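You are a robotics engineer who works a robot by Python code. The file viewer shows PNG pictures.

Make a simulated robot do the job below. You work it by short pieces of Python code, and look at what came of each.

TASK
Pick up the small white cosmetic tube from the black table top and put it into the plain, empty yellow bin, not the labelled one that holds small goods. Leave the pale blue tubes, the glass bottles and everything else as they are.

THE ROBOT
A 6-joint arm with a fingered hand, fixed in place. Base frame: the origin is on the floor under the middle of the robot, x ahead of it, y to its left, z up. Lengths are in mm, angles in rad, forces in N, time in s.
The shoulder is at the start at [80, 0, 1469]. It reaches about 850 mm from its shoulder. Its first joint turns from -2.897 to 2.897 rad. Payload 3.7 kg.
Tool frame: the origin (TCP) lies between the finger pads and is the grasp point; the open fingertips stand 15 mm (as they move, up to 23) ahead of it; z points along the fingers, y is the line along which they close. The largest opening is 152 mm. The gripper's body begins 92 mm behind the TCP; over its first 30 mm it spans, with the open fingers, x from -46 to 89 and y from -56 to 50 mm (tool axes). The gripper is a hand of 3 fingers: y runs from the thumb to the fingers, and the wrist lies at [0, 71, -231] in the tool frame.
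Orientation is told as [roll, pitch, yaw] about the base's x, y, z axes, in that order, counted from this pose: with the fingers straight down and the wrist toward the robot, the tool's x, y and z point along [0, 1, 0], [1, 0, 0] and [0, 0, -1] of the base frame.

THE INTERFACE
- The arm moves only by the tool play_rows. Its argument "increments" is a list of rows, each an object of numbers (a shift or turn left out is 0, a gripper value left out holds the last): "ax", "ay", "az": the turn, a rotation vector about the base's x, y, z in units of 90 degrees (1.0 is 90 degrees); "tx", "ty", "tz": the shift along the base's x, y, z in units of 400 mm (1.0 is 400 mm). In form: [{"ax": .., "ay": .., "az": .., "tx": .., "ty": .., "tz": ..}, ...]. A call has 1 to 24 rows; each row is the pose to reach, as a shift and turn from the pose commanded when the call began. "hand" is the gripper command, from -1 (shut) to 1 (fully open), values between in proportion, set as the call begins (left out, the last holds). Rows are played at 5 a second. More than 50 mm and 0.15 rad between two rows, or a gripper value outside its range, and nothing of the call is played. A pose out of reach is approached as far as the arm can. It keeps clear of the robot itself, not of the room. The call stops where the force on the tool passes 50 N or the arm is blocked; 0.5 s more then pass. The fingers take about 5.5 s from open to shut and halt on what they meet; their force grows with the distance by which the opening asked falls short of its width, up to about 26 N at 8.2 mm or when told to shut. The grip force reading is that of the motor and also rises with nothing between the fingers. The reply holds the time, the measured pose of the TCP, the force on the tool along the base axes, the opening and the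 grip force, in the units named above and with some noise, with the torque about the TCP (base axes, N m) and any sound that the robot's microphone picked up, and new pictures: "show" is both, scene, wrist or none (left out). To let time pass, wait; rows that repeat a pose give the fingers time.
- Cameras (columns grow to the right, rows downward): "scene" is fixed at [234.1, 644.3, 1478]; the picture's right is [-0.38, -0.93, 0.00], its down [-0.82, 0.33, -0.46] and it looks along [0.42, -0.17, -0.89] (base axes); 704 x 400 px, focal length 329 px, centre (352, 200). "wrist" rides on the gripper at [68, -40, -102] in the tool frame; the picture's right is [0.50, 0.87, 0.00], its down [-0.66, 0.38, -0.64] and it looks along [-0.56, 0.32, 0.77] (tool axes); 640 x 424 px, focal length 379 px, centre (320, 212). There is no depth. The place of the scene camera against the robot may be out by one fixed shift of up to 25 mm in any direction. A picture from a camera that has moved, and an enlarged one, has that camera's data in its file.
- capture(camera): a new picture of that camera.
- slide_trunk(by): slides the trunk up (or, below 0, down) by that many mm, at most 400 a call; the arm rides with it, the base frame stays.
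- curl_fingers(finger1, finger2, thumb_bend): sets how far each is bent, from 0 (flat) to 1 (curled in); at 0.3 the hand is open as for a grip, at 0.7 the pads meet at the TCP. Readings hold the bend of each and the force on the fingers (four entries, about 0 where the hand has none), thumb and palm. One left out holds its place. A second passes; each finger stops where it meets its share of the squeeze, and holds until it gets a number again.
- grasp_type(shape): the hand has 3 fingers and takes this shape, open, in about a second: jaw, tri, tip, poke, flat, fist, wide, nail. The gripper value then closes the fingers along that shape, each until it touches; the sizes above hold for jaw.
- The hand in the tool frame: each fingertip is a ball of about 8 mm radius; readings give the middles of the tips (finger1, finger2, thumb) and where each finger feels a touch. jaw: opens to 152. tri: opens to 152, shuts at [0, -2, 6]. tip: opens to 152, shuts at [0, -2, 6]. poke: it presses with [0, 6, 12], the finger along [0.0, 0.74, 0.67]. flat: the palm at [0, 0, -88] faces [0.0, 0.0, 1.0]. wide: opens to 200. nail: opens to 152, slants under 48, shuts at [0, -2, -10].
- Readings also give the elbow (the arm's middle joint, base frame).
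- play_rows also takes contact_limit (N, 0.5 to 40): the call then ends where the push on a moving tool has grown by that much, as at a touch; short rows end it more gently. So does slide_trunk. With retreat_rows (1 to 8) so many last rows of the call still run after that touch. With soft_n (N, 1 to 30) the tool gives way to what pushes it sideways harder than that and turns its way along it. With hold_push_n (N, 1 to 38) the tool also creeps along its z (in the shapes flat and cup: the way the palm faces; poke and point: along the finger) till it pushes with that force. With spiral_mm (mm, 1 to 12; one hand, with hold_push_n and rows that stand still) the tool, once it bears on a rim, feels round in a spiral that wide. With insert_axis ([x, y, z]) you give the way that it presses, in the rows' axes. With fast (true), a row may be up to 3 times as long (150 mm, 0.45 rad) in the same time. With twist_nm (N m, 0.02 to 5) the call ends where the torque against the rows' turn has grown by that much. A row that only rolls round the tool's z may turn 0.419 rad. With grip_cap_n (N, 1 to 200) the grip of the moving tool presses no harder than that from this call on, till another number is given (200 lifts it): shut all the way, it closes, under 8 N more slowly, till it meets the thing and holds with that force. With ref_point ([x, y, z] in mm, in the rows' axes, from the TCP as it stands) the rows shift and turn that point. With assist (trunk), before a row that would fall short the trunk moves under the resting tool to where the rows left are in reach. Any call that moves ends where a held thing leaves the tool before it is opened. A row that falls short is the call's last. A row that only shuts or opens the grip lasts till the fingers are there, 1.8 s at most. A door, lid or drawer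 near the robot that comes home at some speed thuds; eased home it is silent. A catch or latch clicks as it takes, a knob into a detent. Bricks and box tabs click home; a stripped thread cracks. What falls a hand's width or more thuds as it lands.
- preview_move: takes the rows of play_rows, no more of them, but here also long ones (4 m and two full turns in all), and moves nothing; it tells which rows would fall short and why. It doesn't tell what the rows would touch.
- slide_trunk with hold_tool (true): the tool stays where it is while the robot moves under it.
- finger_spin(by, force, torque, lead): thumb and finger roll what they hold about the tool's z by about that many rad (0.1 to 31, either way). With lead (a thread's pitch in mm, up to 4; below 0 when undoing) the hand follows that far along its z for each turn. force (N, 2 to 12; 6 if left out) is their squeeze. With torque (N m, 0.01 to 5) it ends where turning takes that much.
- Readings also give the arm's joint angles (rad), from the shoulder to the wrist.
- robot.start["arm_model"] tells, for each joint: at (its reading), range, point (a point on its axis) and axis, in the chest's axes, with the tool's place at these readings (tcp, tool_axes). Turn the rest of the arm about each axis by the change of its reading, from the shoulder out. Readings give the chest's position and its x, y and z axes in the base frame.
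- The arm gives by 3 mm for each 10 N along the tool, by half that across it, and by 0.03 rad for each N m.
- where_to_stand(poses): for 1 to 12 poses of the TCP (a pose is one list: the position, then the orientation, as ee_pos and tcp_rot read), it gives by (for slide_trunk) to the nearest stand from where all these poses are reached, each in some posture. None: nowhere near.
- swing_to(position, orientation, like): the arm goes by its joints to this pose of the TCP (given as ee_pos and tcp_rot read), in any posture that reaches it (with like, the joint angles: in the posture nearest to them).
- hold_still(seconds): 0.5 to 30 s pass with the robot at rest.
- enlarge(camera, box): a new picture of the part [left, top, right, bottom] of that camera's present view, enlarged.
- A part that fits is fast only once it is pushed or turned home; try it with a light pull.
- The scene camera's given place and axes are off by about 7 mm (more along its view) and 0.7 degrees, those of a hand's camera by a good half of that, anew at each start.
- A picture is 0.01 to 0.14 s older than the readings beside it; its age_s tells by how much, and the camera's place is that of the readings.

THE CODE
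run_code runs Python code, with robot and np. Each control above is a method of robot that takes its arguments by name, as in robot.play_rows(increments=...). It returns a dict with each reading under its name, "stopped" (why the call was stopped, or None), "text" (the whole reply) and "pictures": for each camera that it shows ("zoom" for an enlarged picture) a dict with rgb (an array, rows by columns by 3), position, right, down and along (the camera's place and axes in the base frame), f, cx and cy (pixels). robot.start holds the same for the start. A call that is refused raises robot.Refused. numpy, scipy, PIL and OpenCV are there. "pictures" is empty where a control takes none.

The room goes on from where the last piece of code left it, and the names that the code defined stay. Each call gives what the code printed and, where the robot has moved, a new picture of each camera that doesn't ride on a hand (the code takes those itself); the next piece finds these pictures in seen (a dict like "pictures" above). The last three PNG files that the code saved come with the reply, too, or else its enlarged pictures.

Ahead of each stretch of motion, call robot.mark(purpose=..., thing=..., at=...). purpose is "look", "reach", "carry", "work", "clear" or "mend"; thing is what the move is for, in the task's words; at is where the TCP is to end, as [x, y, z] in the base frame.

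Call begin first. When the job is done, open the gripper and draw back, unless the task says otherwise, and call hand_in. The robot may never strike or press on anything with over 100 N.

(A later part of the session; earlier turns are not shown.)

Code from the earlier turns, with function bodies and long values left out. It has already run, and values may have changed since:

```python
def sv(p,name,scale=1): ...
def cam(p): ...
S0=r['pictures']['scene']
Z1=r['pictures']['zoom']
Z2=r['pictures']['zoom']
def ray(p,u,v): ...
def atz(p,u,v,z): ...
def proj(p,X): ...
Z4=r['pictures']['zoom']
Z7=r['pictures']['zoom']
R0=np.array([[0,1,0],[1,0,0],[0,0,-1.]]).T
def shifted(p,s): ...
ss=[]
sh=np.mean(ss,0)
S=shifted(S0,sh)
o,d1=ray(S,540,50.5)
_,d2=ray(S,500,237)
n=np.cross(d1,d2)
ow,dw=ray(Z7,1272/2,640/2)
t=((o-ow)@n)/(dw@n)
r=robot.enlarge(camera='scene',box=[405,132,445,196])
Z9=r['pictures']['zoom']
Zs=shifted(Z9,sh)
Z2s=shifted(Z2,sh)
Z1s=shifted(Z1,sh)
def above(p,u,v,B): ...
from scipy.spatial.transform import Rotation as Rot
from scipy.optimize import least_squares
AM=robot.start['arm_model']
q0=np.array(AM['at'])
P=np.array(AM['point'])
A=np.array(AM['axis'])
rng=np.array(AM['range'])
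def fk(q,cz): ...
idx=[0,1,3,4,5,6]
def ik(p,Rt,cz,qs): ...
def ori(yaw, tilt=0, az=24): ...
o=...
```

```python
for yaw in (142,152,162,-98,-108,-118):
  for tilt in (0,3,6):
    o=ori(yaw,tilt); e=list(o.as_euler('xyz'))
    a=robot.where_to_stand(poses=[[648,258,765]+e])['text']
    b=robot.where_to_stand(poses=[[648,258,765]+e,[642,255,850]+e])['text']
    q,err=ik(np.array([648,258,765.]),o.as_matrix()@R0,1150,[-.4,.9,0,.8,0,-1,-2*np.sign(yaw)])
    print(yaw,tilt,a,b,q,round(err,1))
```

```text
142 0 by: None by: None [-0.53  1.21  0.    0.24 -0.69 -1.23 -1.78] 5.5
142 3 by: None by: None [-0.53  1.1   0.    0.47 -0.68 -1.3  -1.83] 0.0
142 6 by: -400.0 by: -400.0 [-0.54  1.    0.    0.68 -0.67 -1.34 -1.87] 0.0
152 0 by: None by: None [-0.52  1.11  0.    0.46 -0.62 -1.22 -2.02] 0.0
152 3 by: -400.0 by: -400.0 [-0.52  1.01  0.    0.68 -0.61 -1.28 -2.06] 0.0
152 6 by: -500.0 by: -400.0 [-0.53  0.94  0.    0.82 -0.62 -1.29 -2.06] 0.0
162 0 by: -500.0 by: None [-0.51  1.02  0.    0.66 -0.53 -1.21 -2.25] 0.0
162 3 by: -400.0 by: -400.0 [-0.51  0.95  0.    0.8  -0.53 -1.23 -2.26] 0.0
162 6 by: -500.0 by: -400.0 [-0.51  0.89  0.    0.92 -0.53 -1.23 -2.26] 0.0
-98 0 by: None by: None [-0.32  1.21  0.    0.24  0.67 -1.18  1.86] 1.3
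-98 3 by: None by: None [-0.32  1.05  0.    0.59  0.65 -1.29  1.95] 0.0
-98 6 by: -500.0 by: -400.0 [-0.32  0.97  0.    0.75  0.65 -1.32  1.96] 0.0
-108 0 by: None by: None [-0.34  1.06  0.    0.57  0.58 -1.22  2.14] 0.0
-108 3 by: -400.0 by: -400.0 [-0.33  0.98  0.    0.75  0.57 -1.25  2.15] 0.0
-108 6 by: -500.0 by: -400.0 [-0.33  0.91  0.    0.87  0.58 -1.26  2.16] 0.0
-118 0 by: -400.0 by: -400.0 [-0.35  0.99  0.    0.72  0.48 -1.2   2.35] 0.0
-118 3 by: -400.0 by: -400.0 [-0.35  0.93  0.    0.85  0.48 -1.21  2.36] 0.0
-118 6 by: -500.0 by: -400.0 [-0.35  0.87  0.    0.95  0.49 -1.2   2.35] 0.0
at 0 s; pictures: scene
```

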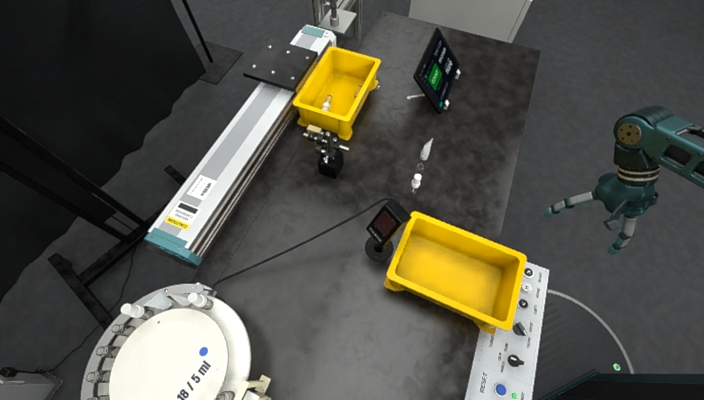

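```python
def mkrows(poses,p0,o0):
    rows=[]
    for p,o in poses:
        d=(np.array(p)-p0)/400; a=(o*o0.inv()).as_rotvec()/(np.pi/2)
        rows.append(dict(tx=float(d[0]),ty=float(d[1]),tz=float(d[2]),ax=float(a[0]),ay=float(a[1]),az=float(a[2])))
    return rows
def steps(poses,p0,o0):
    L=[(np.array(p0),o0)]+list(poses)
    return max(np.linalg.norm(np.array(b[0])-a[0]) for a,b in zip(L,L[1:])),max((b[1]*a[1].inv()).magnitude() for a,b in zip(L,L[1:]))
def sim(poses,cz,q,every=1):
    for i,(p,o) in enumerate(poses):
        q,err=ik(np.array(p,float),o.as_matrix()@R0,cz,q)
        if i%every==0 or i==len(poses)-1: print(i,np.round(p),q,round(err,1),'elbow',np.round(fk(q,cz)[2][3]))
    return q
def ease(n,k=2):
    w=np.ones(n)
    for i in range(k): w[i]=w[-1-i]=(i+1)/(k+1)
    return np.cumsum(w)/w.sum()
def bez(pts,s):
    pts=[np.array(p,float) for p in pts]
    while len(pts)>1: pts=[a*(1-s)+b*s for a,b in zip(pts,pts[1:])]
    return pts[0]
p_start=np.array(robot.start['ee_pos']); o_start=Rot.from_euler('xyz',robot.start['tcp_rot'])
P1=np.array([595,215,930.])
path1=[(bez([p_start,[400,20,900],P1],s),ori(148*s,4*min(1,s*3),24*s)) for s in ease(21)]
print(steps(path1,p_start,o_start))
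q=sim(path1,1469.7,q0,2)
for cz in (1400,1300,1200,1110): q=sim(path1[-1:],cz,q)
q=sim([([643,256,850],ori(148,4)),([648,258,765],ori(148,4))],1110,q)
q=sim([([648,258,905],ori(148,4)),([490,290,905],ori(156,4,32)),([330,355,890],ori(164,4,40)),([330,355,768],ori(164,4,40))],1250,q)
print(robot.preview_move(increments=mkrows(path1,p_start,o_start))['text'])
r=robot.enlarge(camera='scene',box=[350,190,425,270]); Z10=r['pictures']['zoom']; sv(Z10,'z10.png',2)
```

```text
(np.float64(27.44926905551827), 0.13639519064745648)
0 [333.  13. 802.] [-0.05  0.13  0.    1.17  0.   -1.99  0.  ] 0.0 elbow [ 160.    4. 1136.]
2 [347.  16. 819.] [-0.1   0.14  0.    1.2  -0.12 -2.01 -0.18] 6.8 elbow [ 163.    9. 1137.]
4 [365.  24. 838.] [-0.17  0.16  0.    1.26 -0.27 -2.01 -0.41] 10.3 elbow [ 166.   15. 1138.]
6 [387.  36. 855.] [-0.24  0.17  0.    1.33 -0.4  -2.01 -0.64] 5.0 elbow [ 169.   22. 1139.]
8 [411.  52. 871.] [-0.31  0.21  0.    1.35 -0.52 -1.97 -0.86] 0.0 elbow [ 180.   32. 1143.]
10 [438.  72. 885.] [-0.37  0.26  0.    1.33 -0.61 -1.89 -1.07] 0.0 elbow [ 193.   44. 1149.]
12 [468.  97. 898.] [-0.42  0.32  0.    1.28 -0.67 -1.77 -1.27] 0.0 elbow [ 208.   57. 1157.]
14 [501. 125. 909.] [-0.46  0.39  0.    1.2  -0.7  -1.61 -1.45] 0.0 elbow [ 227.   72. 1168.]
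16 [537. 158. 919.] [-0.48  0.49  0.    1.07 -0.71 -1.43 -1.61] 0.0 elbow [ 250.   89. 1185.]
18 [575. 195. 927.] [-0.5   0.63  0.    0.85 -0.7  -1.21 -1.75] 0.0 elbow [ 280.  110. 1214.]
20 [595. 215. 930.] [-0.51  0.73  0.    0.67 -0.71 -1.06 -1.8 ] 0.0 elbow [ 301.  123. 1238.]
0 [595. 215. 930.] [-0.51  0.67  0.    1.04 -0.63 -1.31 -2.01] 0.0 elbow [ 290.  117. 1155.]
0 [595. 215. 930.] [-0.51  0.74  0.    1.3  -0.6  -1.58 -2.2 ] 0.0 elbow [ 303.  124. 1070.]
0 [595. 215. 930.] [-0.51  0.88  0.    1.42 -0.62 -1.79 -2.35] 0.0 elbow [ 329.  139. 1010.]
0 [595. 215. 930.] [-0.51  1.06  0.    1.41 -0.65 -1.93 -2.46] 0.0 elbow [355. 154. 973.]
0 [643 256 850] [-0.53  1.09  0.    0.97 -0.61 -1.61 -2.2 ] 0.0 elbow [355. 162. 984.]
1 [648 258 765] [-0.53  1.02  0.    0.8  -0.62 -1.41 -2.06] 0.0 elbow [347. 156. 962.]
0 [648 258 905] [-0.53  1.02  0.    0.8  -0.62 -1.41 -2.06] 0.0 elbow [ 347.  156. 1102.]
1 [490 290 905] [-0.75  0.63  0.    1.62 -0.67 -1.8  -2.26] 0.0 elbow [247. 156. 994.]
2 [330 355 890] [-1.13  0.48  0.    1.85 -0.8  -1.98 -2.17] 0.0 elbow [159. 170. 963.]
3 [330 355 768] [-1.13  0.33  0.    1.59 -0.72 -1.68 -1.88] 0.0 elbow [141. 130. 939.]
would fall short: row 3, 4, 5, 6, 7, 8 (row 3: joint 5 at its end (1 is at the shoulder); short by 15.0 mm and 0.14 rad; another posture of the arm reaches the last pose; with assist the robot looks for a place from which the rows are in reach)
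fingertips at the last pose, as now bent (base frame): [[520.0, 176.0, 918.0], [597.0, 300.0, 927.0], [665.0, 171.0, 927.0]]
at 0 s; pictures: scene, z10.png
```

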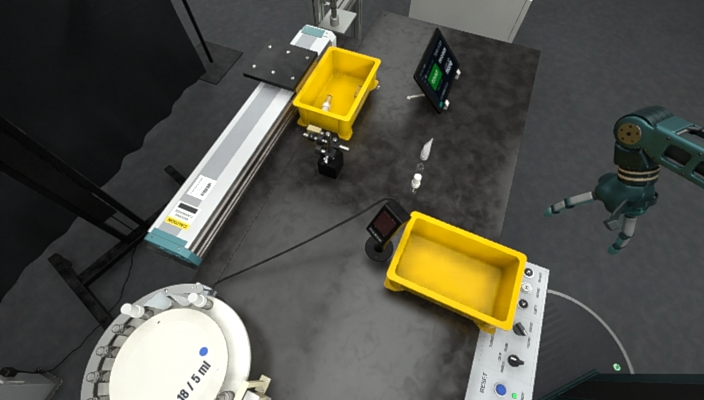

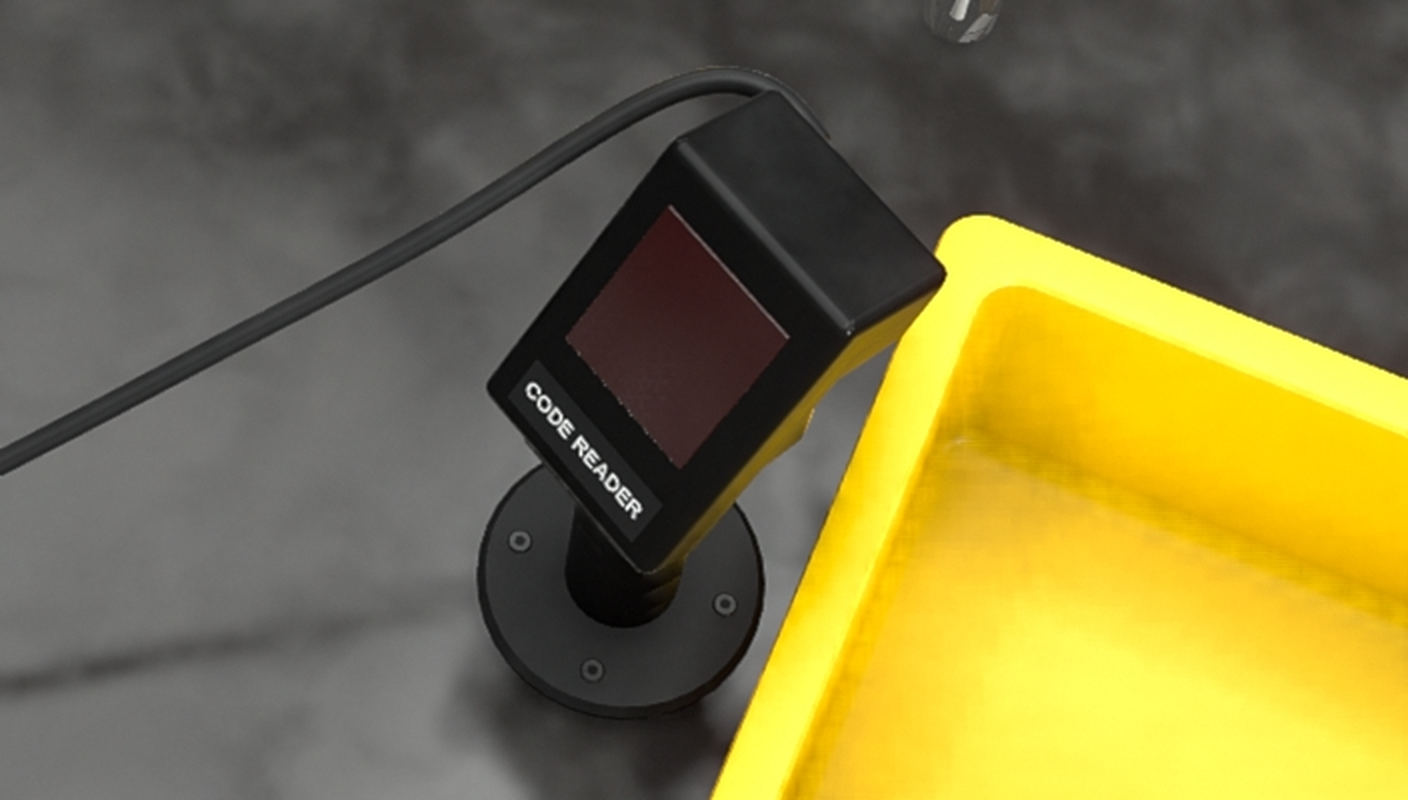

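```python
P1=np.array([610,205,930.]); O1=ori(148,4)
q1,err=ik(P1,O1.as_matrix()@R0,1469.7,[-0.51,0.73,0,0.67,-0.71,-1.06,-1.8]); print(q1,err)
off=p_start-fk(q0,1469.7)[0]
path1=[]
for s in ease(22):
    q=q0+(q1-q0)*s
    q[3]+=0.28*np.sin(np.pi*s); q[1]-=0.10*np.sin(np.pi*s); q[5]-=0.22*np.sin(np.pi*s); q[4]-=0.15*np.sin(np.pi*s)
    p,R,_=fk(q,1469.7); path1.append((p+off*(1-s),Rot.from_matrix(R@R0.T)))
    print(np.round(path1[-1][0]),R[:,2],q)
print(steps(path1,p_start,o_start))
print(robot.preview_move(increments=mkrows(path1,p_start,o_start))['text'])
q=sim(path1[-1:],1110,q1)
```

```text
[-0.48  0.79  0.    0.53 -0.73 -0.99 -1.78] 1.0180211576686469e-12
[337.  12. 800.] [ 0.02  0.   -1.  ] [-0.05  0.14  0.    1.16  0.01 -1.98  0.01]
[350.  13. 804.] [ 0.05  0.   -1.  ] [-0.06  0.15  0.    1.17 -0.03 -1.97 -0.05]
[369.  14. 811.] [ 0.09  0.01 -1.  ] [-0.09  0.16  0.    1.18 -0.09 -1.95 -0.14]
[387.  17. 818.] [ 0.12  0.01 -0.99] [-0.11  0.18  0.    1.19 -0.15 -1.94 -0.23]
[405.  20. 825.] [ 0.15  0.02 -0.99] [-0.13  0.2   0.    1.2  -0.21 -1.92 -0.32]
[422.  24. 833.] [ 0.17  0.03 -0.98] [-0.15  0.22  0.    1.2  -0.27 -1.89 -0.41]
[438.  30. 841.] [ 0.19  0.05 -0.98] [-0.17  0.25  0.    1.2  -0.32 -1.87 -0.5 ]
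[454.  36. 848.] [ 0.2   0.06 -0.98] [-0.19  0.27  0.    1.19 -0.37 -1.83 -0.59]
[470.  44. 856.] [ 0.21  0.07 -0.98] [-0.22  0.3   0.    1.17 -0.42 -1.8  -0.68]
[485.  53. 863.] [ 0.21  0.08 -0.97] [-0.24  0.33  0.    1.15 -0.46 -1.76 -0.78]
[500.  63. 869.] [ 0.21  0.1  -0.97] [-0.26  0.36  0.    1.13 -0.5  -1.71 -0.87]
[514.  74. 875.] [ 0.2   0.11 -0.97] [-0.28  0.39  0.    1.09 -0.54 -1.66 -0.96]
[527.  86. 881.] [ 0.19  0.11 -0.98] [-0.3   0.43  0.    1.05 -0.57 -1.6  -1.05]
[541.  99. 887.] [ 0.17  0.12 -0.98] [-0.33  0.47  0.    1.   -0.6  -1.53 -1.14]
[553. 112. 892.] [ 0.15  0.12 -0.98] [-0.35  0.51  0.    0.95 -0.62 -1.47 -1.23]
[564. 127. 898.] [ 0.13  0.12 -0.98] [-0.37  0.56  0.    0.89 -0.64 -1.4  -1.32]
[575. 142. 903.] [ 0.11  0.11 -0.99] [-0.39  0.6   0.    0.82 -0.66 -1.32 -1.41]
[585. 157. 909.] [ 0.09  0.1  -0.99] [-0.41  0.65  0.    0.75 -0.68 -1.24 -1.5 ]
[594. 173. 915.] [ 0.08  0.08 -0.99] [-0.43  0.69  0.    0.68 -0.7  -1.16 -1.59]
[602. 189. 922.] [ 0.07  0.05 -1.  ] [-0.46  0.74  0.    0.61 -0.71 -1.07 -1.69]
[608. 200. 927.] [ 0.06  0.04 -1.  ] [-0.47  0.78  0.    0.56 -0.72 -1.02 -1.75]
[610. 205. 930.] [ 0.06  0.03 -1.  ] [-0.48  0.79  0.    0.53 -0.73 -0.99 -1.78]
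(np.float64(19.93667048605275), 0.15067553591689242)
every row is in reach
fingertips at the last pose, as now bent (base frame): [[535.0, 166.0, 918.0], [612.0, 290.0, 927.0], [680.0, 161.0, 927.0]]
0 [610. 205. 930.] [-0.48  1.08  0.    1.36 -0.63 -1.9  -2.46] 0.0 elbow [362. 146. 980.]
at 0 s; pictures: scene
```

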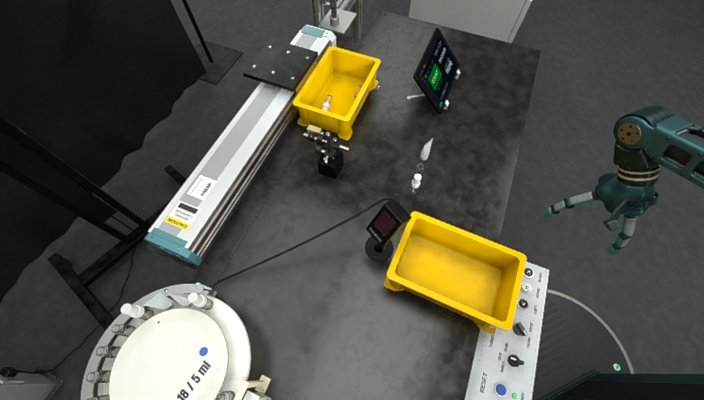

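```python
P1=np.array([608,203,932.]); O1=ori(148,4)
q1,err=ik(P1,O1.as_matrix()@R0,1469.7,q1)
path1=[]
for s in ease(23):
    q=q0+(q1-q0)*s
    q[3]+=0.32*np.sin(np.pi*s); q[1]-=0.11*np.sin(np.pi*s); q[5]-=0.26*np.sin(np.pi*s); q[4]-=0.17*np.sin(np.pi*s); q[0]-=0.04*np.sin(np.pi*s)
    p,R,_=fk(q,1469.7); path1.append((p+off*(1-s),Rot.from_matrix(R@R0.T)))
print(steps(path1,p_start,o_start))
rows=mkrows(path1,p_start,o_start)
pv=robot.preview_move(increments=rows)['text']; print(pv)
if pv.startswith('every'):
    robot.mark(purpose='reach',thing='small white cosmetic tube',at=[648,258,765])
    r=robot.play_rows(increments=rows,hand=0.2,show='wrist'); print(r['text'])
    W1=robot.capture(camera='wrist')['pictures']['wrist']; sv(W1,'w1.png',2); print(cam(W1))
```

```text
(np.float64(18.971300521749946), 0.13986806538548968)
every row is in reach
fingertips at the last pose, as now bent (base frame): [[533.0, 164.0, 920.0], [610.0, 288.0, 929.0], [678.0, 159.0, 929.0]]
t: 5.0
ee_pos: [606.5, 203.5, 931.9]
tcp_rot: [-0.051, 0.041, 2.584]
wrist_force: [-0.3, 0.2, 0.1]
ft_torque: [0.03, -0.03, -0.01]
opening: 93.0
grip_force: 0.0
shape: jaw
bend: [0.46, 0.46, 0.46]
finger forces: [0.1, 0.0, 0.1, 0.1, 0.0, 0.0]
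fingertips: [[47.0, 27.1, 6.9], [-46.9, 27.2, 6.9], [0.0, -54.0, 6.5]]
joint angles: [-0.482, 0.763, 0.0, 0.604, -0.716, -1.025, -1.81]
elbow: [310.2, 122.9, 1248.2]
joints allow a turn about the tool's z of: [0.175, -0.698]
trunk travel left (down, up): [-830.0, 10.0]
chest position: [-0.2, 0.3, 1469.7]
chest axes: [[1.0, 0.0, -0.0001], [0.0, 1.0, -0.0001], [0.0001, 0.0001, 1.0]]
{'position': array([ 598.5,  123.4, 1030.9]), 'right': array([-1.  ,  0.03, -0.06]), 'down': array([-0.02,  0.75,  0.66]), 'along': array([ 0.07,  0.66, -0.75]), 'f': 379.3, 'cx': 320.0, 'cy': 212.0, 'age_s': 0.047}
at 5 s; pictures: scene, w1.png
```

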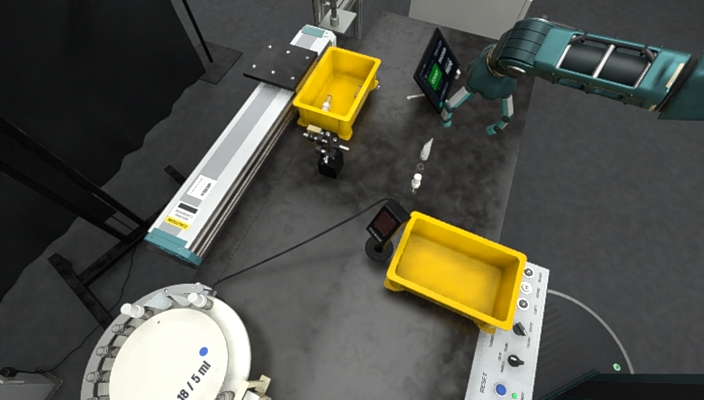

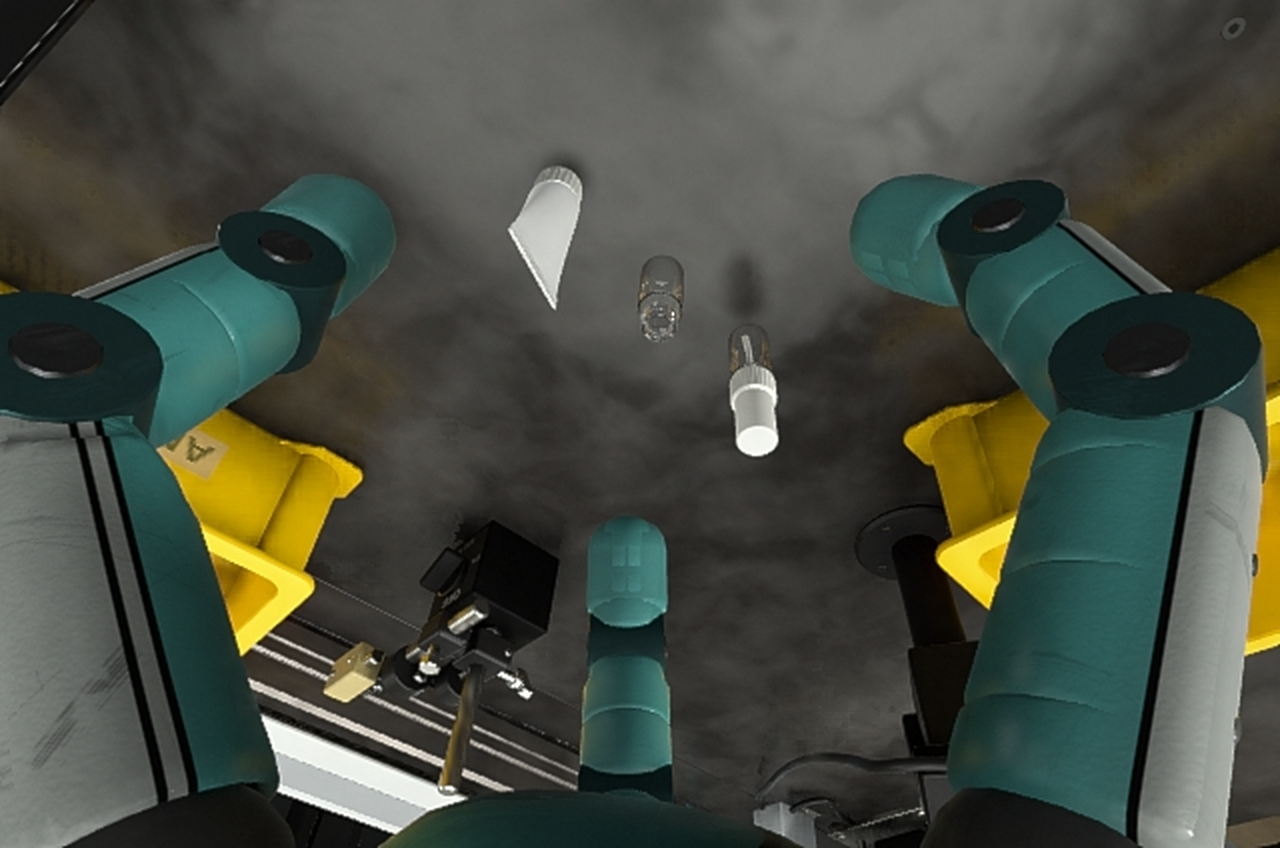

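```python
R1=r
WZ1=robot.enlarge(camera='wrist',box=[210,70,450,235])['pictures']['zoom']; sv(WZ1,'wz1.png',2); print(cam(WZ1))
SZ1=robot.enlarge(camera='scene',box=[400,40,540,160])['pictures']['zoom']; sv(SZ1,'sz1.png',2); print(cam(SZ1))
def tri(*obs):
    M=np.zeros((3,3)); b=np.zeros(3); rs=[]
    for p,u,v in obs:
        o,d=ray(p,u/2,v/2); N=np.eye(3)-np.outer(d,d); M+=N; b+=N@o; rs.append((o,N))
    X=np.linalg.solve(M,b); return X,[round(float(np.linalg.norm(N@(X-o))),1) for o,N in rs]
print('crimp a',tri((Zs,804,79),(W1,509,230)))
print('crimp b',tri((Zs,695,174),(W1,555,309)))
print('cap base',tri((Zs,690,310),(W1,559,187)))
print('spray top',tri((Zs,616,558),(W1,757,440)))
print('open top',tri((Zs,655,415),(W1,660,327)))
print('screw',tri((Z2s,901,190),(W1,1233,28)))
print('rim corner',tri((Z2s,482,116),(W1,937,555)))
def toolR(r): return Rot.from_euler('xyz',r['tcp_rot']).as_matrix()@R0
for t in R1['fingertips']:
    X=np.array(R1['ee_pos'])+toolR(R1)@np.array(t); print(X,proj(shifted(SZ1,sh),X)*2,proj(W1,X)*2)
```

```text
{'position': array([ 598.5,  123.4, 1030.9]), 'right': array([-1.  ,  0.03, -0.06]), 'down': array([-0.02,  0.75,  0.66]), 'along': array([ 0.07,  0.66, -0.75]), 'f': 974.7, 'cx': 294.3, 'cy': 364.9, 'age_s': 0.047}
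{'position': array([ 234.1,  644.3, 1478. ]), 'right': array([-0.38, -0.93,  0.  ]), 'down': array([-0.82,  0.33, -0.46]), 'along': array([ 0.42, -0.17, -0.89]), 'f': 1096.9, 'cx': -41.3, 'cy': 533.3, 'age_s': 0.102}
crimp a (array([659.1 , 239.24, 803.21]), [1.0, 1.0])
crimp b (array([647.18, 270.75, 801.68]), [1.2, 1.2])
cap base (array([653.45, 254.35, 735.85]), [1.3, 1.3])
spray top (array([570.67, 329.74, 804.33]), [2.1, 2.1])
open top (array([610.61, 294.33, 777.49]), [1.6, 1.6])
screw (array([410.55, 196.95, 732.8 ]), [5.5, 5.5])
rim corner (array([488.46, 386.82, 813.22]), [3.3, 3.3])
[559.2  178.1  921.51] [847.5  597.84] [955.07 222.38]
[608.57 257.83 926.29] [561.56 550.16] [644.27 566.57]
[652.68 175.09 927.63] [710.   383.35] [337.63 223.65]
at 5 s; pictures: wz1.png, sz1.png
```

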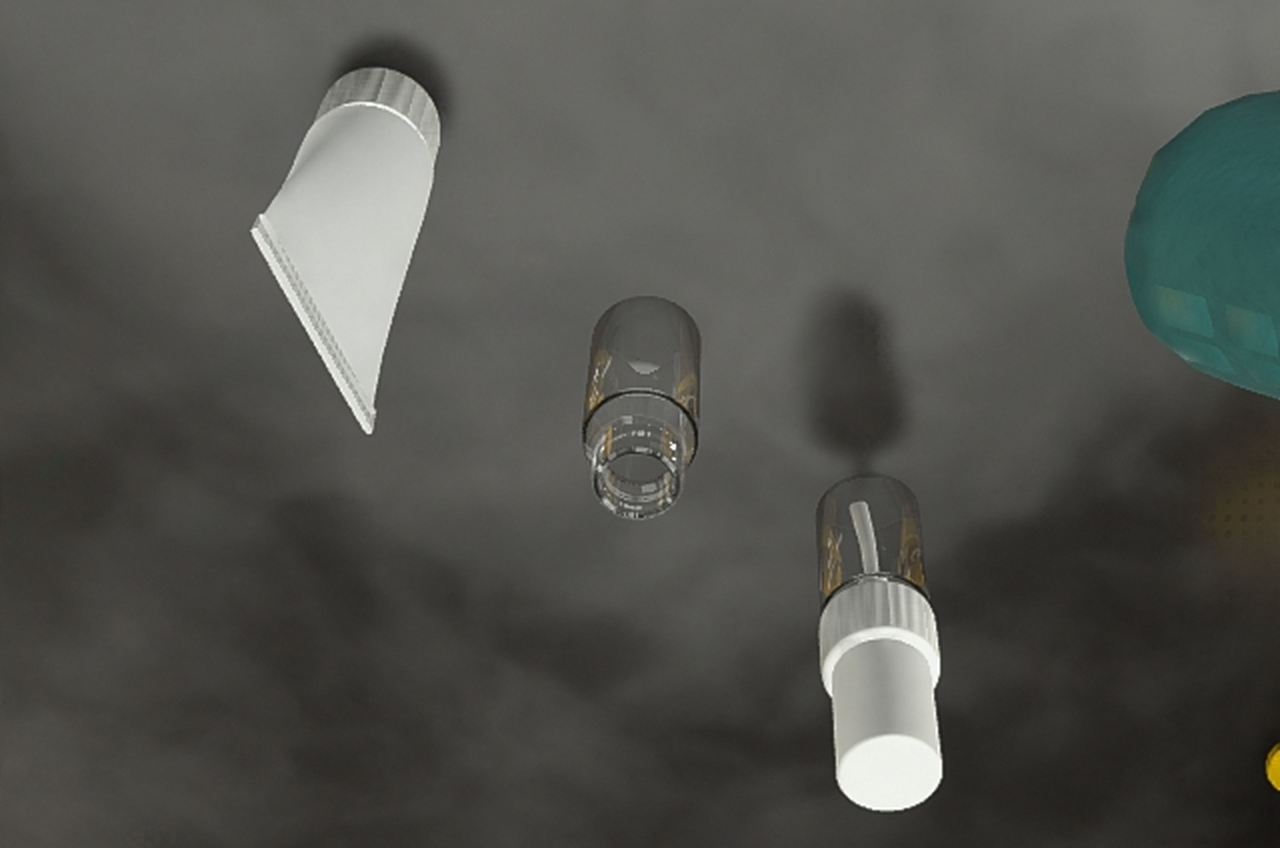

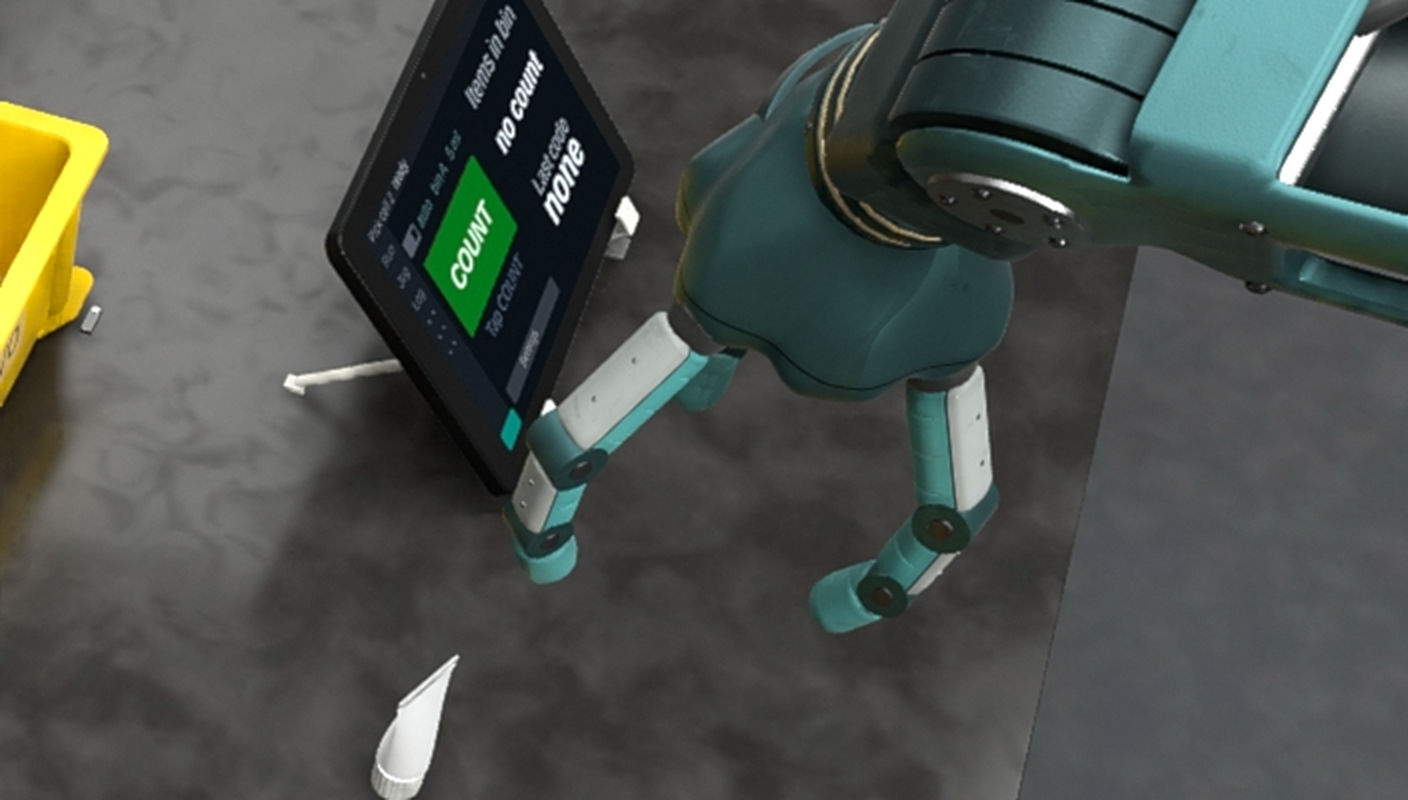

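```python
def totool(p,r):
    R=toolR(r); q=dict(p); q['position']=R.T@(np.array(p['position'])-np.array(r['ee_pos']))
    for k in ('right','down','along'): q[k]=R.T@np.array(p[k])
    return q
WT=totool(W1,R1); print(cam(WT))
def fingerpt(u,v,ang,side):
    # point on the side face of the finger at angle ang (tool frame)
    e=np.array([np.cos(np.radians(ang)),np.sin(np.radians(ang)),0]); n=np.array([-e[1],e[0],0])
    o,d=ray(WT,u/2,v/2); s=np.sign(o@n)*side; X=o+d*(s-o@n)/(d@n); return round(X@e,1),round(X[2],1)
print('knuckle',fingerpt(1147,349,30,10),fingerpt(55,350,-90,10),'open',fingerpt(1174,349,30,10),fingerpt(53,350,-90,10))
print('distal',fingerpt(997,214,30,9),fingerpt(286,245,-90,9),'open',fingerpt(1130,167,30,9),fingerpt(98,165,-90,9))
sim([([648,252,840],O1),([653,254,760],O1)],1115,q1)
robot.mark(purpose='reach',thing='small white cosmetic tube',at=[653,254,761])
r=robot.slide_trunk(by=-355,hold_tool=True); print(r['text']); R2=r
W2=robot.capture(camera='wrist')['pictures']['wrist']; sv(W2,'w2.png',2)
```

```text
{'position': array([  67.14,  -39.62, -101.01]), 'right': array([0.5 , 0.87, 0.  ]), 'down': array([-0.66,  0.38, -0.64]), 'along': array([-0.56,  0.32,  0.76]), 'f': 379.3, 'cx': 320.0, 'cy': 212.0, 'age_s': 0.047}
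knuckle (np.float64(58.9), np.float64(-42.9)) (np.float64(64.5), np.float64(-47.4)) open (np.float64(60.6), np.float64(-44.1)) (np.float64(64.6), np.float64(-47.4))
distal (np.float64(56.7), np.float64(-9.8)) (np.float64(55.4), np.float64(-17.3)) open (np.float64(71.2), np.float64(-12.6)) (np.float64(75.7), np.float64(-18.2))
0 [648 252 840] [-0.52  1.08  0.    0.94 -0.61 -1.57 -2.18] 0.0 elbow [356. 158. 985.]
1 [653 254 760] [-0.52  1.03  0.    0.74 -0.62 -1.37 -2.04] 0.0 elbow [350. 154. 969.]
t: 10.8
ee_pos: [606.9, 203.4, 932.3]
tcp_rot: [-0.056, 0.043, 2.582]
wrist_force: [-0.2, 0.6, -0.1]
ft_torque: [-0.01, 0.04, 0.06]
opening: 93.0
grip_force: 0.0
shape: jaw
bend: [0.46, 0.46, 0.46]
finger forces: [0.0, 0.0, 0.1, 0.0, 0.1, 0.0]
fingertips: [[47.0, 27.1, 6.9], [-46.9, 27.2, 6.9], [0.0, -54.0, 6.5]]
joint angles: [-0.48, 1.068, 0.0, 1.382, -0.634, -1.904, -2.466]
elbow: [358.9, 147.3, 980.7]
trunk travel left (down, up): [-475.0, 365.0]
chest position: [0.1, -0.7, 1113.2]
chest axes: [[1.0, 0.0, -0.0002], [0.0, 1.0, -0.0001], [0.0002, 0.0001, 1.0]]
at 11 s; pictures: scene, w2.png
```

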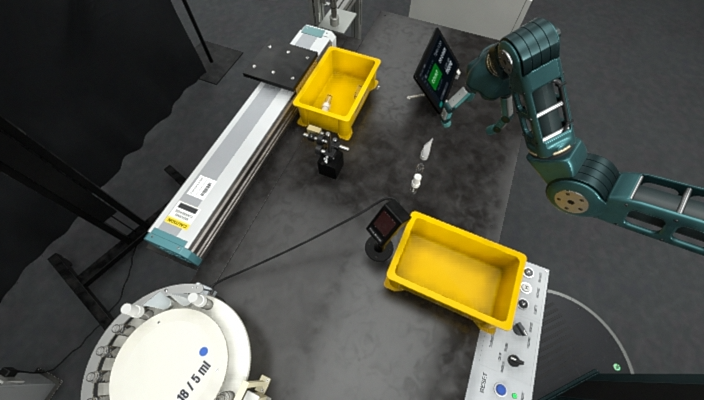

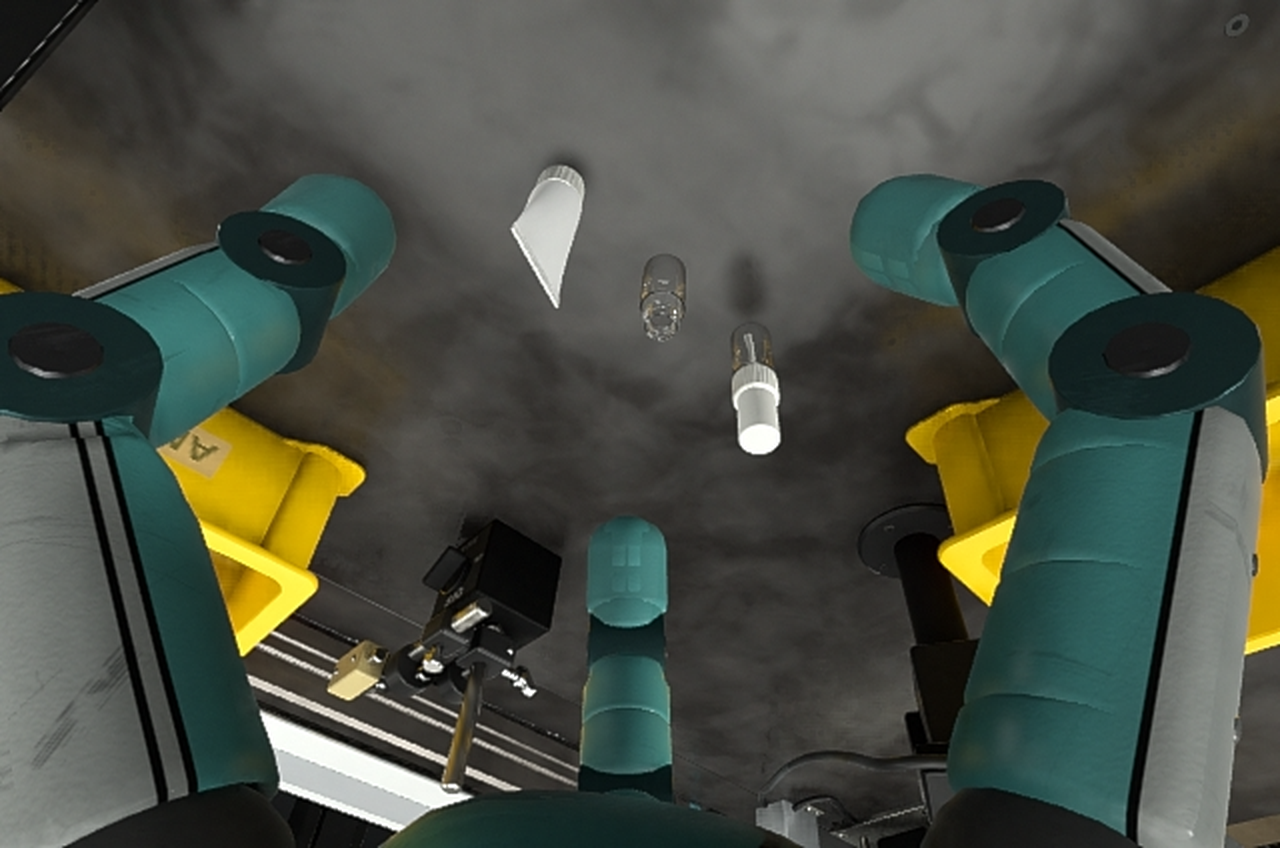

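```python
cur_p=np.array([606.8,203.5,932.2]); cur_o=O1
def go(poses,**kw):
    global cur_p,cur_o
    r=robot.play_rows(increments=mkrows(poses,cur_p,cur_o),**kw)
    if r['stopped'] is None: cur_p=np.array(poses[-1][0],float); cur_o=poses[-1][1]
    else: cur_p=np.array(r['ee_pos']); cur_o=Rot.from_euler('xyz',r['tcp_rot'])
    print('stopped:',r['stopped']); print(r['text']); return r
P2=np.array([652,254,832.])
path=[(bez([cur_p,[648,250,900],P2],s),O1) for s in ease(7,1)]
pv=robot.preview_move(increments=mkrows(path+[([652,254,758],O1)],cur_p,cur_o))['text']; print(pv)
if pv.startswith('every'):
    R3=go(path,hand=-0.22)
    W3=robot.capture(camera='wrist')['pictures']['wrist']; sv(W3,'w3.png',2)
    SZ3=robot.enlarge(camera='scene',box=[380,80,500,200])['pictures']['zoom']; sv(SZ3,'sz3.png',2)
```

```text
every row is in reach
fingertips at the last pose, as now bent (base frame): [[605.0, 229.0, 747.0], [654.0, 308.0, 752.0], [698.0, 226.0, 753.0]]
stopped: None
t: 12.6
ee_pos: [652.4, 254.6, 831.1]
tcp_rot: [-0.052, 0.043, 2.582]
wrist_force: [0.2, -0.4, 0.1]
ft_torque: [-0.02, 0.01, 0.01]
opening: 59.4
grip_force: 0.0
shape: jaw
bend: [0.55, 0.55, 0.54]
finger forces: [0.0, 0.1, 0.0, 0.1, 0.0, 0.0]
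fingertips: [[32.8, 18.8, 6.4], [-33.2, 19.3, 6.6], [0.0, -37.8, 6.3]]
joint angles: [-0.522, 1.093, 0.0, 0.881, -0.613, -1.536, -2.161]
elbow: [357.1, 158.1, 988.4]
joints allow a turn about the tool's z of: [0.349, -0.698]
trunk travel left (down, up): [-475.0, 365.0]
chest position: [-0.0, -0.8, 1113.4]
chest axes: [[1.0, 0.0, -0.0001], [0.0, 1.0, -0.0001], [0.0001, 0.0001, 1.0]]
at 13 s; pictures: scene, w3.png, sz3.png
```

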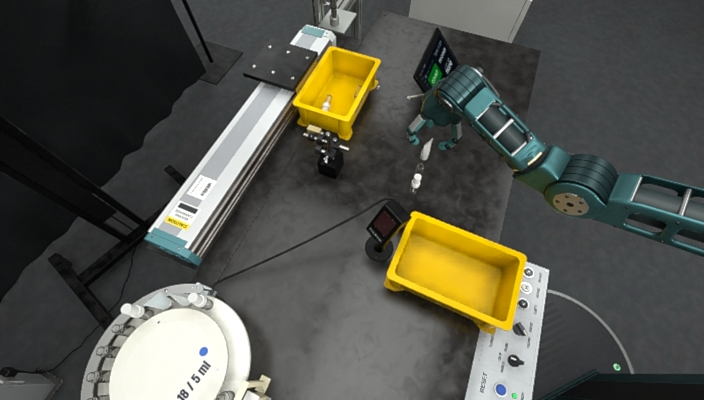

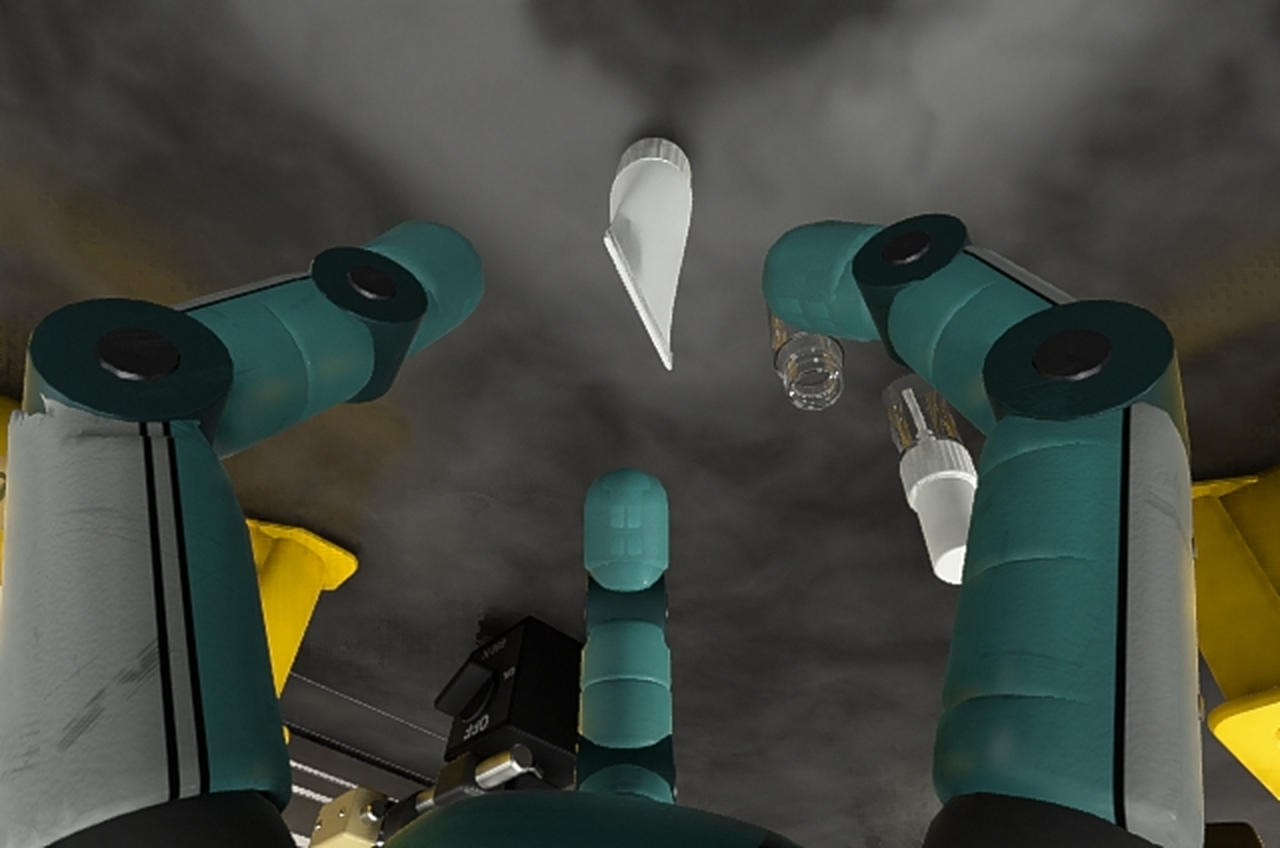

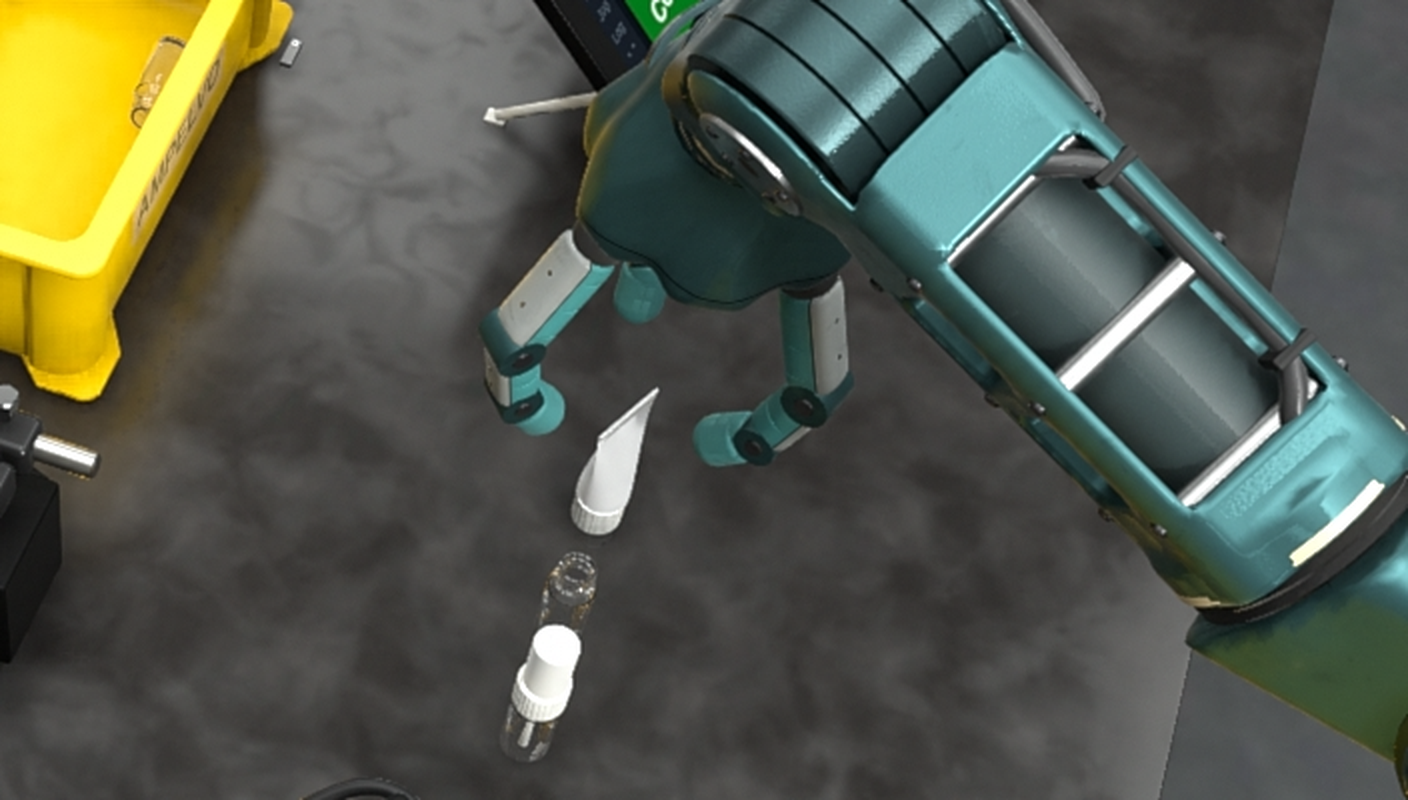

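```python
def tipsW(r): return [np.array(r['ee_pos'])+toolR(r)@np.array(t) for t in r['fingertips']]
def corr(p,x):
    C=np.array([p['right'],p['down'],p['along']]).T
    C2=C@Rot.from_rotvec(x[3:6]).as_matrix(); q=dict(p)
    q['position']=np.array(p['position'])+C@x[:3]; q['right'],q['down'],q['along']=C2.T; return q
LM={'ca':[('s',Z9,804,79),('w',WZ1,253,231),('w',W2,512,230),('w',W3,605,238)],
    'cb':[('s',Z9,695,174),('w',WZ1,369,433),('w',W2,558,307),('w',W3,669,370)],
    'base':[('s',Z9,690,310),('w',WZ1,380,124),('w',W3,654,171)],
    'spray':[('s',Z9,616,558),('w',WZ1,889,772),('w',W2,759,438)],
    'open':[('s',Z9,656,416),('w',WZ1,638,483),('w',W3,813,383)],
    'mag':[('s',Z1,508,795),('w',W1,494,520),('w',W3,531,616)],
    'screw':[('s',Z2,901,190),('w',W1,1233,28),('w',W2,1237,25)]}
del LM['mag']
TIP=[('w',W3,R3,0,823,281),('w',W3,R3,1,626.5,510),('w',W3,R3,2,424,281),('w',W1,R1,0,914,238),('w',W1,R1,1,627,556),('w',W1,R1,2,332,237),
     ('s',SZ3,R3,0,720,439),('s',SZ3,R3,1,539,409),('s',SZ3,R3,2,638,297),('s',SZ1,R1,0,838,603),('s',SZ1,R1,1,551,557),('s',SZ1,R1,2,702,385),
     ('s',Z4,robot.start,0,717,544),('s',Z4,robot.start,2,1001,710)]
def bundle():
    names=list(LM)
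    X0=[tri(*[(shifted(p,sh) if c=='s' else p,u,v) for c,p,u,v in LM[n]])[0] for n in names]
    def res(x):
        cs={'s':x[:6],'w':x[6:12]}; out=[x[:3]/15,x[3:6]/0.01,x[6:9]/3,x[9:12]/0.006,x[12:14]/2]
        def e(c,p,u,v,X,sg):
            o,d=ray(corr(p,cs[c]),u/2,v/2); w=X-o; return (w-d*(w@d))/sg
        for i,n in enumerate(names):
            for c,p,u,v in LM[n]: out.append(e(c,p,u,v,x[14+3*i:17+3*i],0.7))
        for c,p,r,k,u,v in TIP:
            t=np.array(r['fingertips'][k]); t[:2]*=1+x[12]/np.linalg.norm(t[:2]); t[2]+=x[13]
            out.append(e(c,p,u,v,np.array(r['ee_pos'])+toolR(r)@t,1.0))
        return np.concatenate(out)
    s=least_squares(res,np.r_[np.zeros(14),np.concatenate(X0)])
    print('rms',np.sqrt(np.mean(s.fun**2)),'scene',s.x[:3],np.degrees(s.x[3:6]),'wrist',s.x[6:9],np.degrees(s.x[9:12]),s.x[12:14])
    L={n:s.x[14+3*i:17+3*i] for i,n in enumerate(names)}
    for n in L: print(n,L[n])
    return s.x[:6],s.x[6:12],L
xs,xw,L=bundle(); print('top mid',(L['ca']+L['cb'])/2)
print('rim corner',tri((corr(Z2,xs),478,118),(corr(W1,xw),937,555),(corr(W3,xw),1209,720)))
WT=totool(corr(W3,xw),R3)
print('knuckle',fingerpt(1072,355,30,10),fingerpt(138,354,-90,10),'distal',fingerpt(907,247,30,9),fingerpt(371,283,-90,9))
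WZ3=robot.enlarge(camera='wrist',box=[240,60,410,195])['pictures']['zoom']; sv(WZ3,'wz3.png',2)
```

```text
rms 0.5719564018373718 scene [  9.29 -16.19   1.16] [ 0.08 -0.03  0.29] wrist [ 3.16 -1.65 -8.95] [-0.15  0.16 -0.21] [0.97 2.67]
ca [657.22 237.1  802.94]
cb [644.91 268.87 802.28]
base [651.65 252.2  736.13]
spray [567.22 328.   806.52]
open [608.31 292.3  778.19]
screw [407.88 193.86 734.34]
top mid [651.06 252.98 802.61]
rim corner (array([484.86, 386.49, 815.96]), [0.1, 0.6, 0.5])
knuckle (np.float64(61.7), np.float64(-41.6)) (np.float64(62.8), np.float64(-42.9)) distal (np.float64(53.0), np.float64(-7.2)) (np.float64(46.2), np.float64(-12.3))
at 13 s; pictures: wz3.png
```

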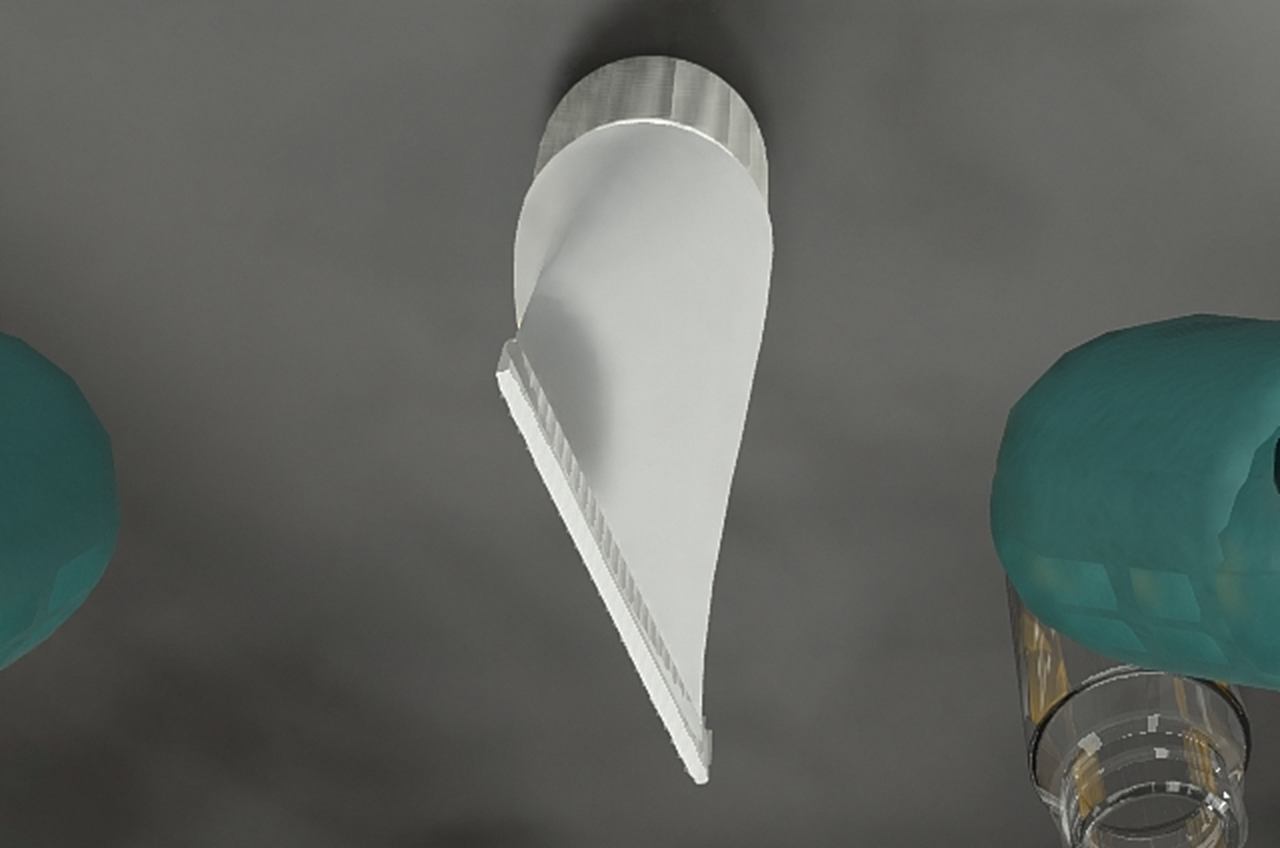

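```python
cur_p=np.array([652.3,254.4,831.4])
PG=np.array([650.9,252.4,762.]); OG=ori(146,3)
path=[(cur_p+(PG-cur_p)*s,ori(148-2*s,4-s)) for s in ease(6,1)]
pv=robot.preview_move(increments=mkrows(path,cur_p,cur_o))['text']; print(pv)
sim(path[-1:],1113,np.array(R3['joint angles']))
if pv.startswith('every'):
    robot.mark(purpose='reach',thing='small white cosmetic tube',at=[651,252,762])
    R4=go(path,hand=-0.38)
    W4=robot.capture(camera='wrist')['pictures']['wrist']; sv(W4,'w4.png',2)
    SZ4=robot.enlarge(camera='scene',box=[385,110,475,200])['pictures']['zoom']; sv(SZ4,'sz4.png',2)
```

```text
every row is in reach
fingertips at the last pose, as now bent (base frame): [[617.0, 235.0, 754.0], [653.0, 290.0, 757.0], [682.0, 231.0, 757.0]]
0 [651. 252. 762.] [-0.52  1.05  0.    0.71 -0.63 -1.4  -2.02] 0.0 elbow [352. 156. 975.]
stopped: None
t: 14.1
ee_pos: [650.6, 251.4, 762.1]
tcp_rot: [-0.042, 0.032, 2.552]
wrist_force: [-0.7, 0.1, 0.2]
ft_torque: [0.02, 0.02, -0.01]
opening: 46.0
grip_force: 0.1
shape: jaw
bend: [0.58, 0.58, 0.58]
finger forces: [0.0, 0.1, 0.1, 0.0, 0.0, 0.0]
fingertips: [[26.9, 16.2, 5.9], [-27.3, 15.0, 5.7], [0.4, -31.6, 6.0]]
joint angles: [-0.52, 1.044, 0.0, 0.724, -0.634, -1.398, -2.025]
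elbow: [352.4, 157.2, 972.7]
joints allow a turn about the tool's z of: [0.175, -0.873]
trunk travel left (down, up): [-475.0, 365.0]
chest position: [-0.0, -0.8, 1113.4]
chest axes: [[1.0, 0.0, -0.0001], [0.0, 1.0, -0.0001], [0.0001, 0.0001, 1.0]]
at 14 s; pictures: scene, w4.png, sz4.png
```

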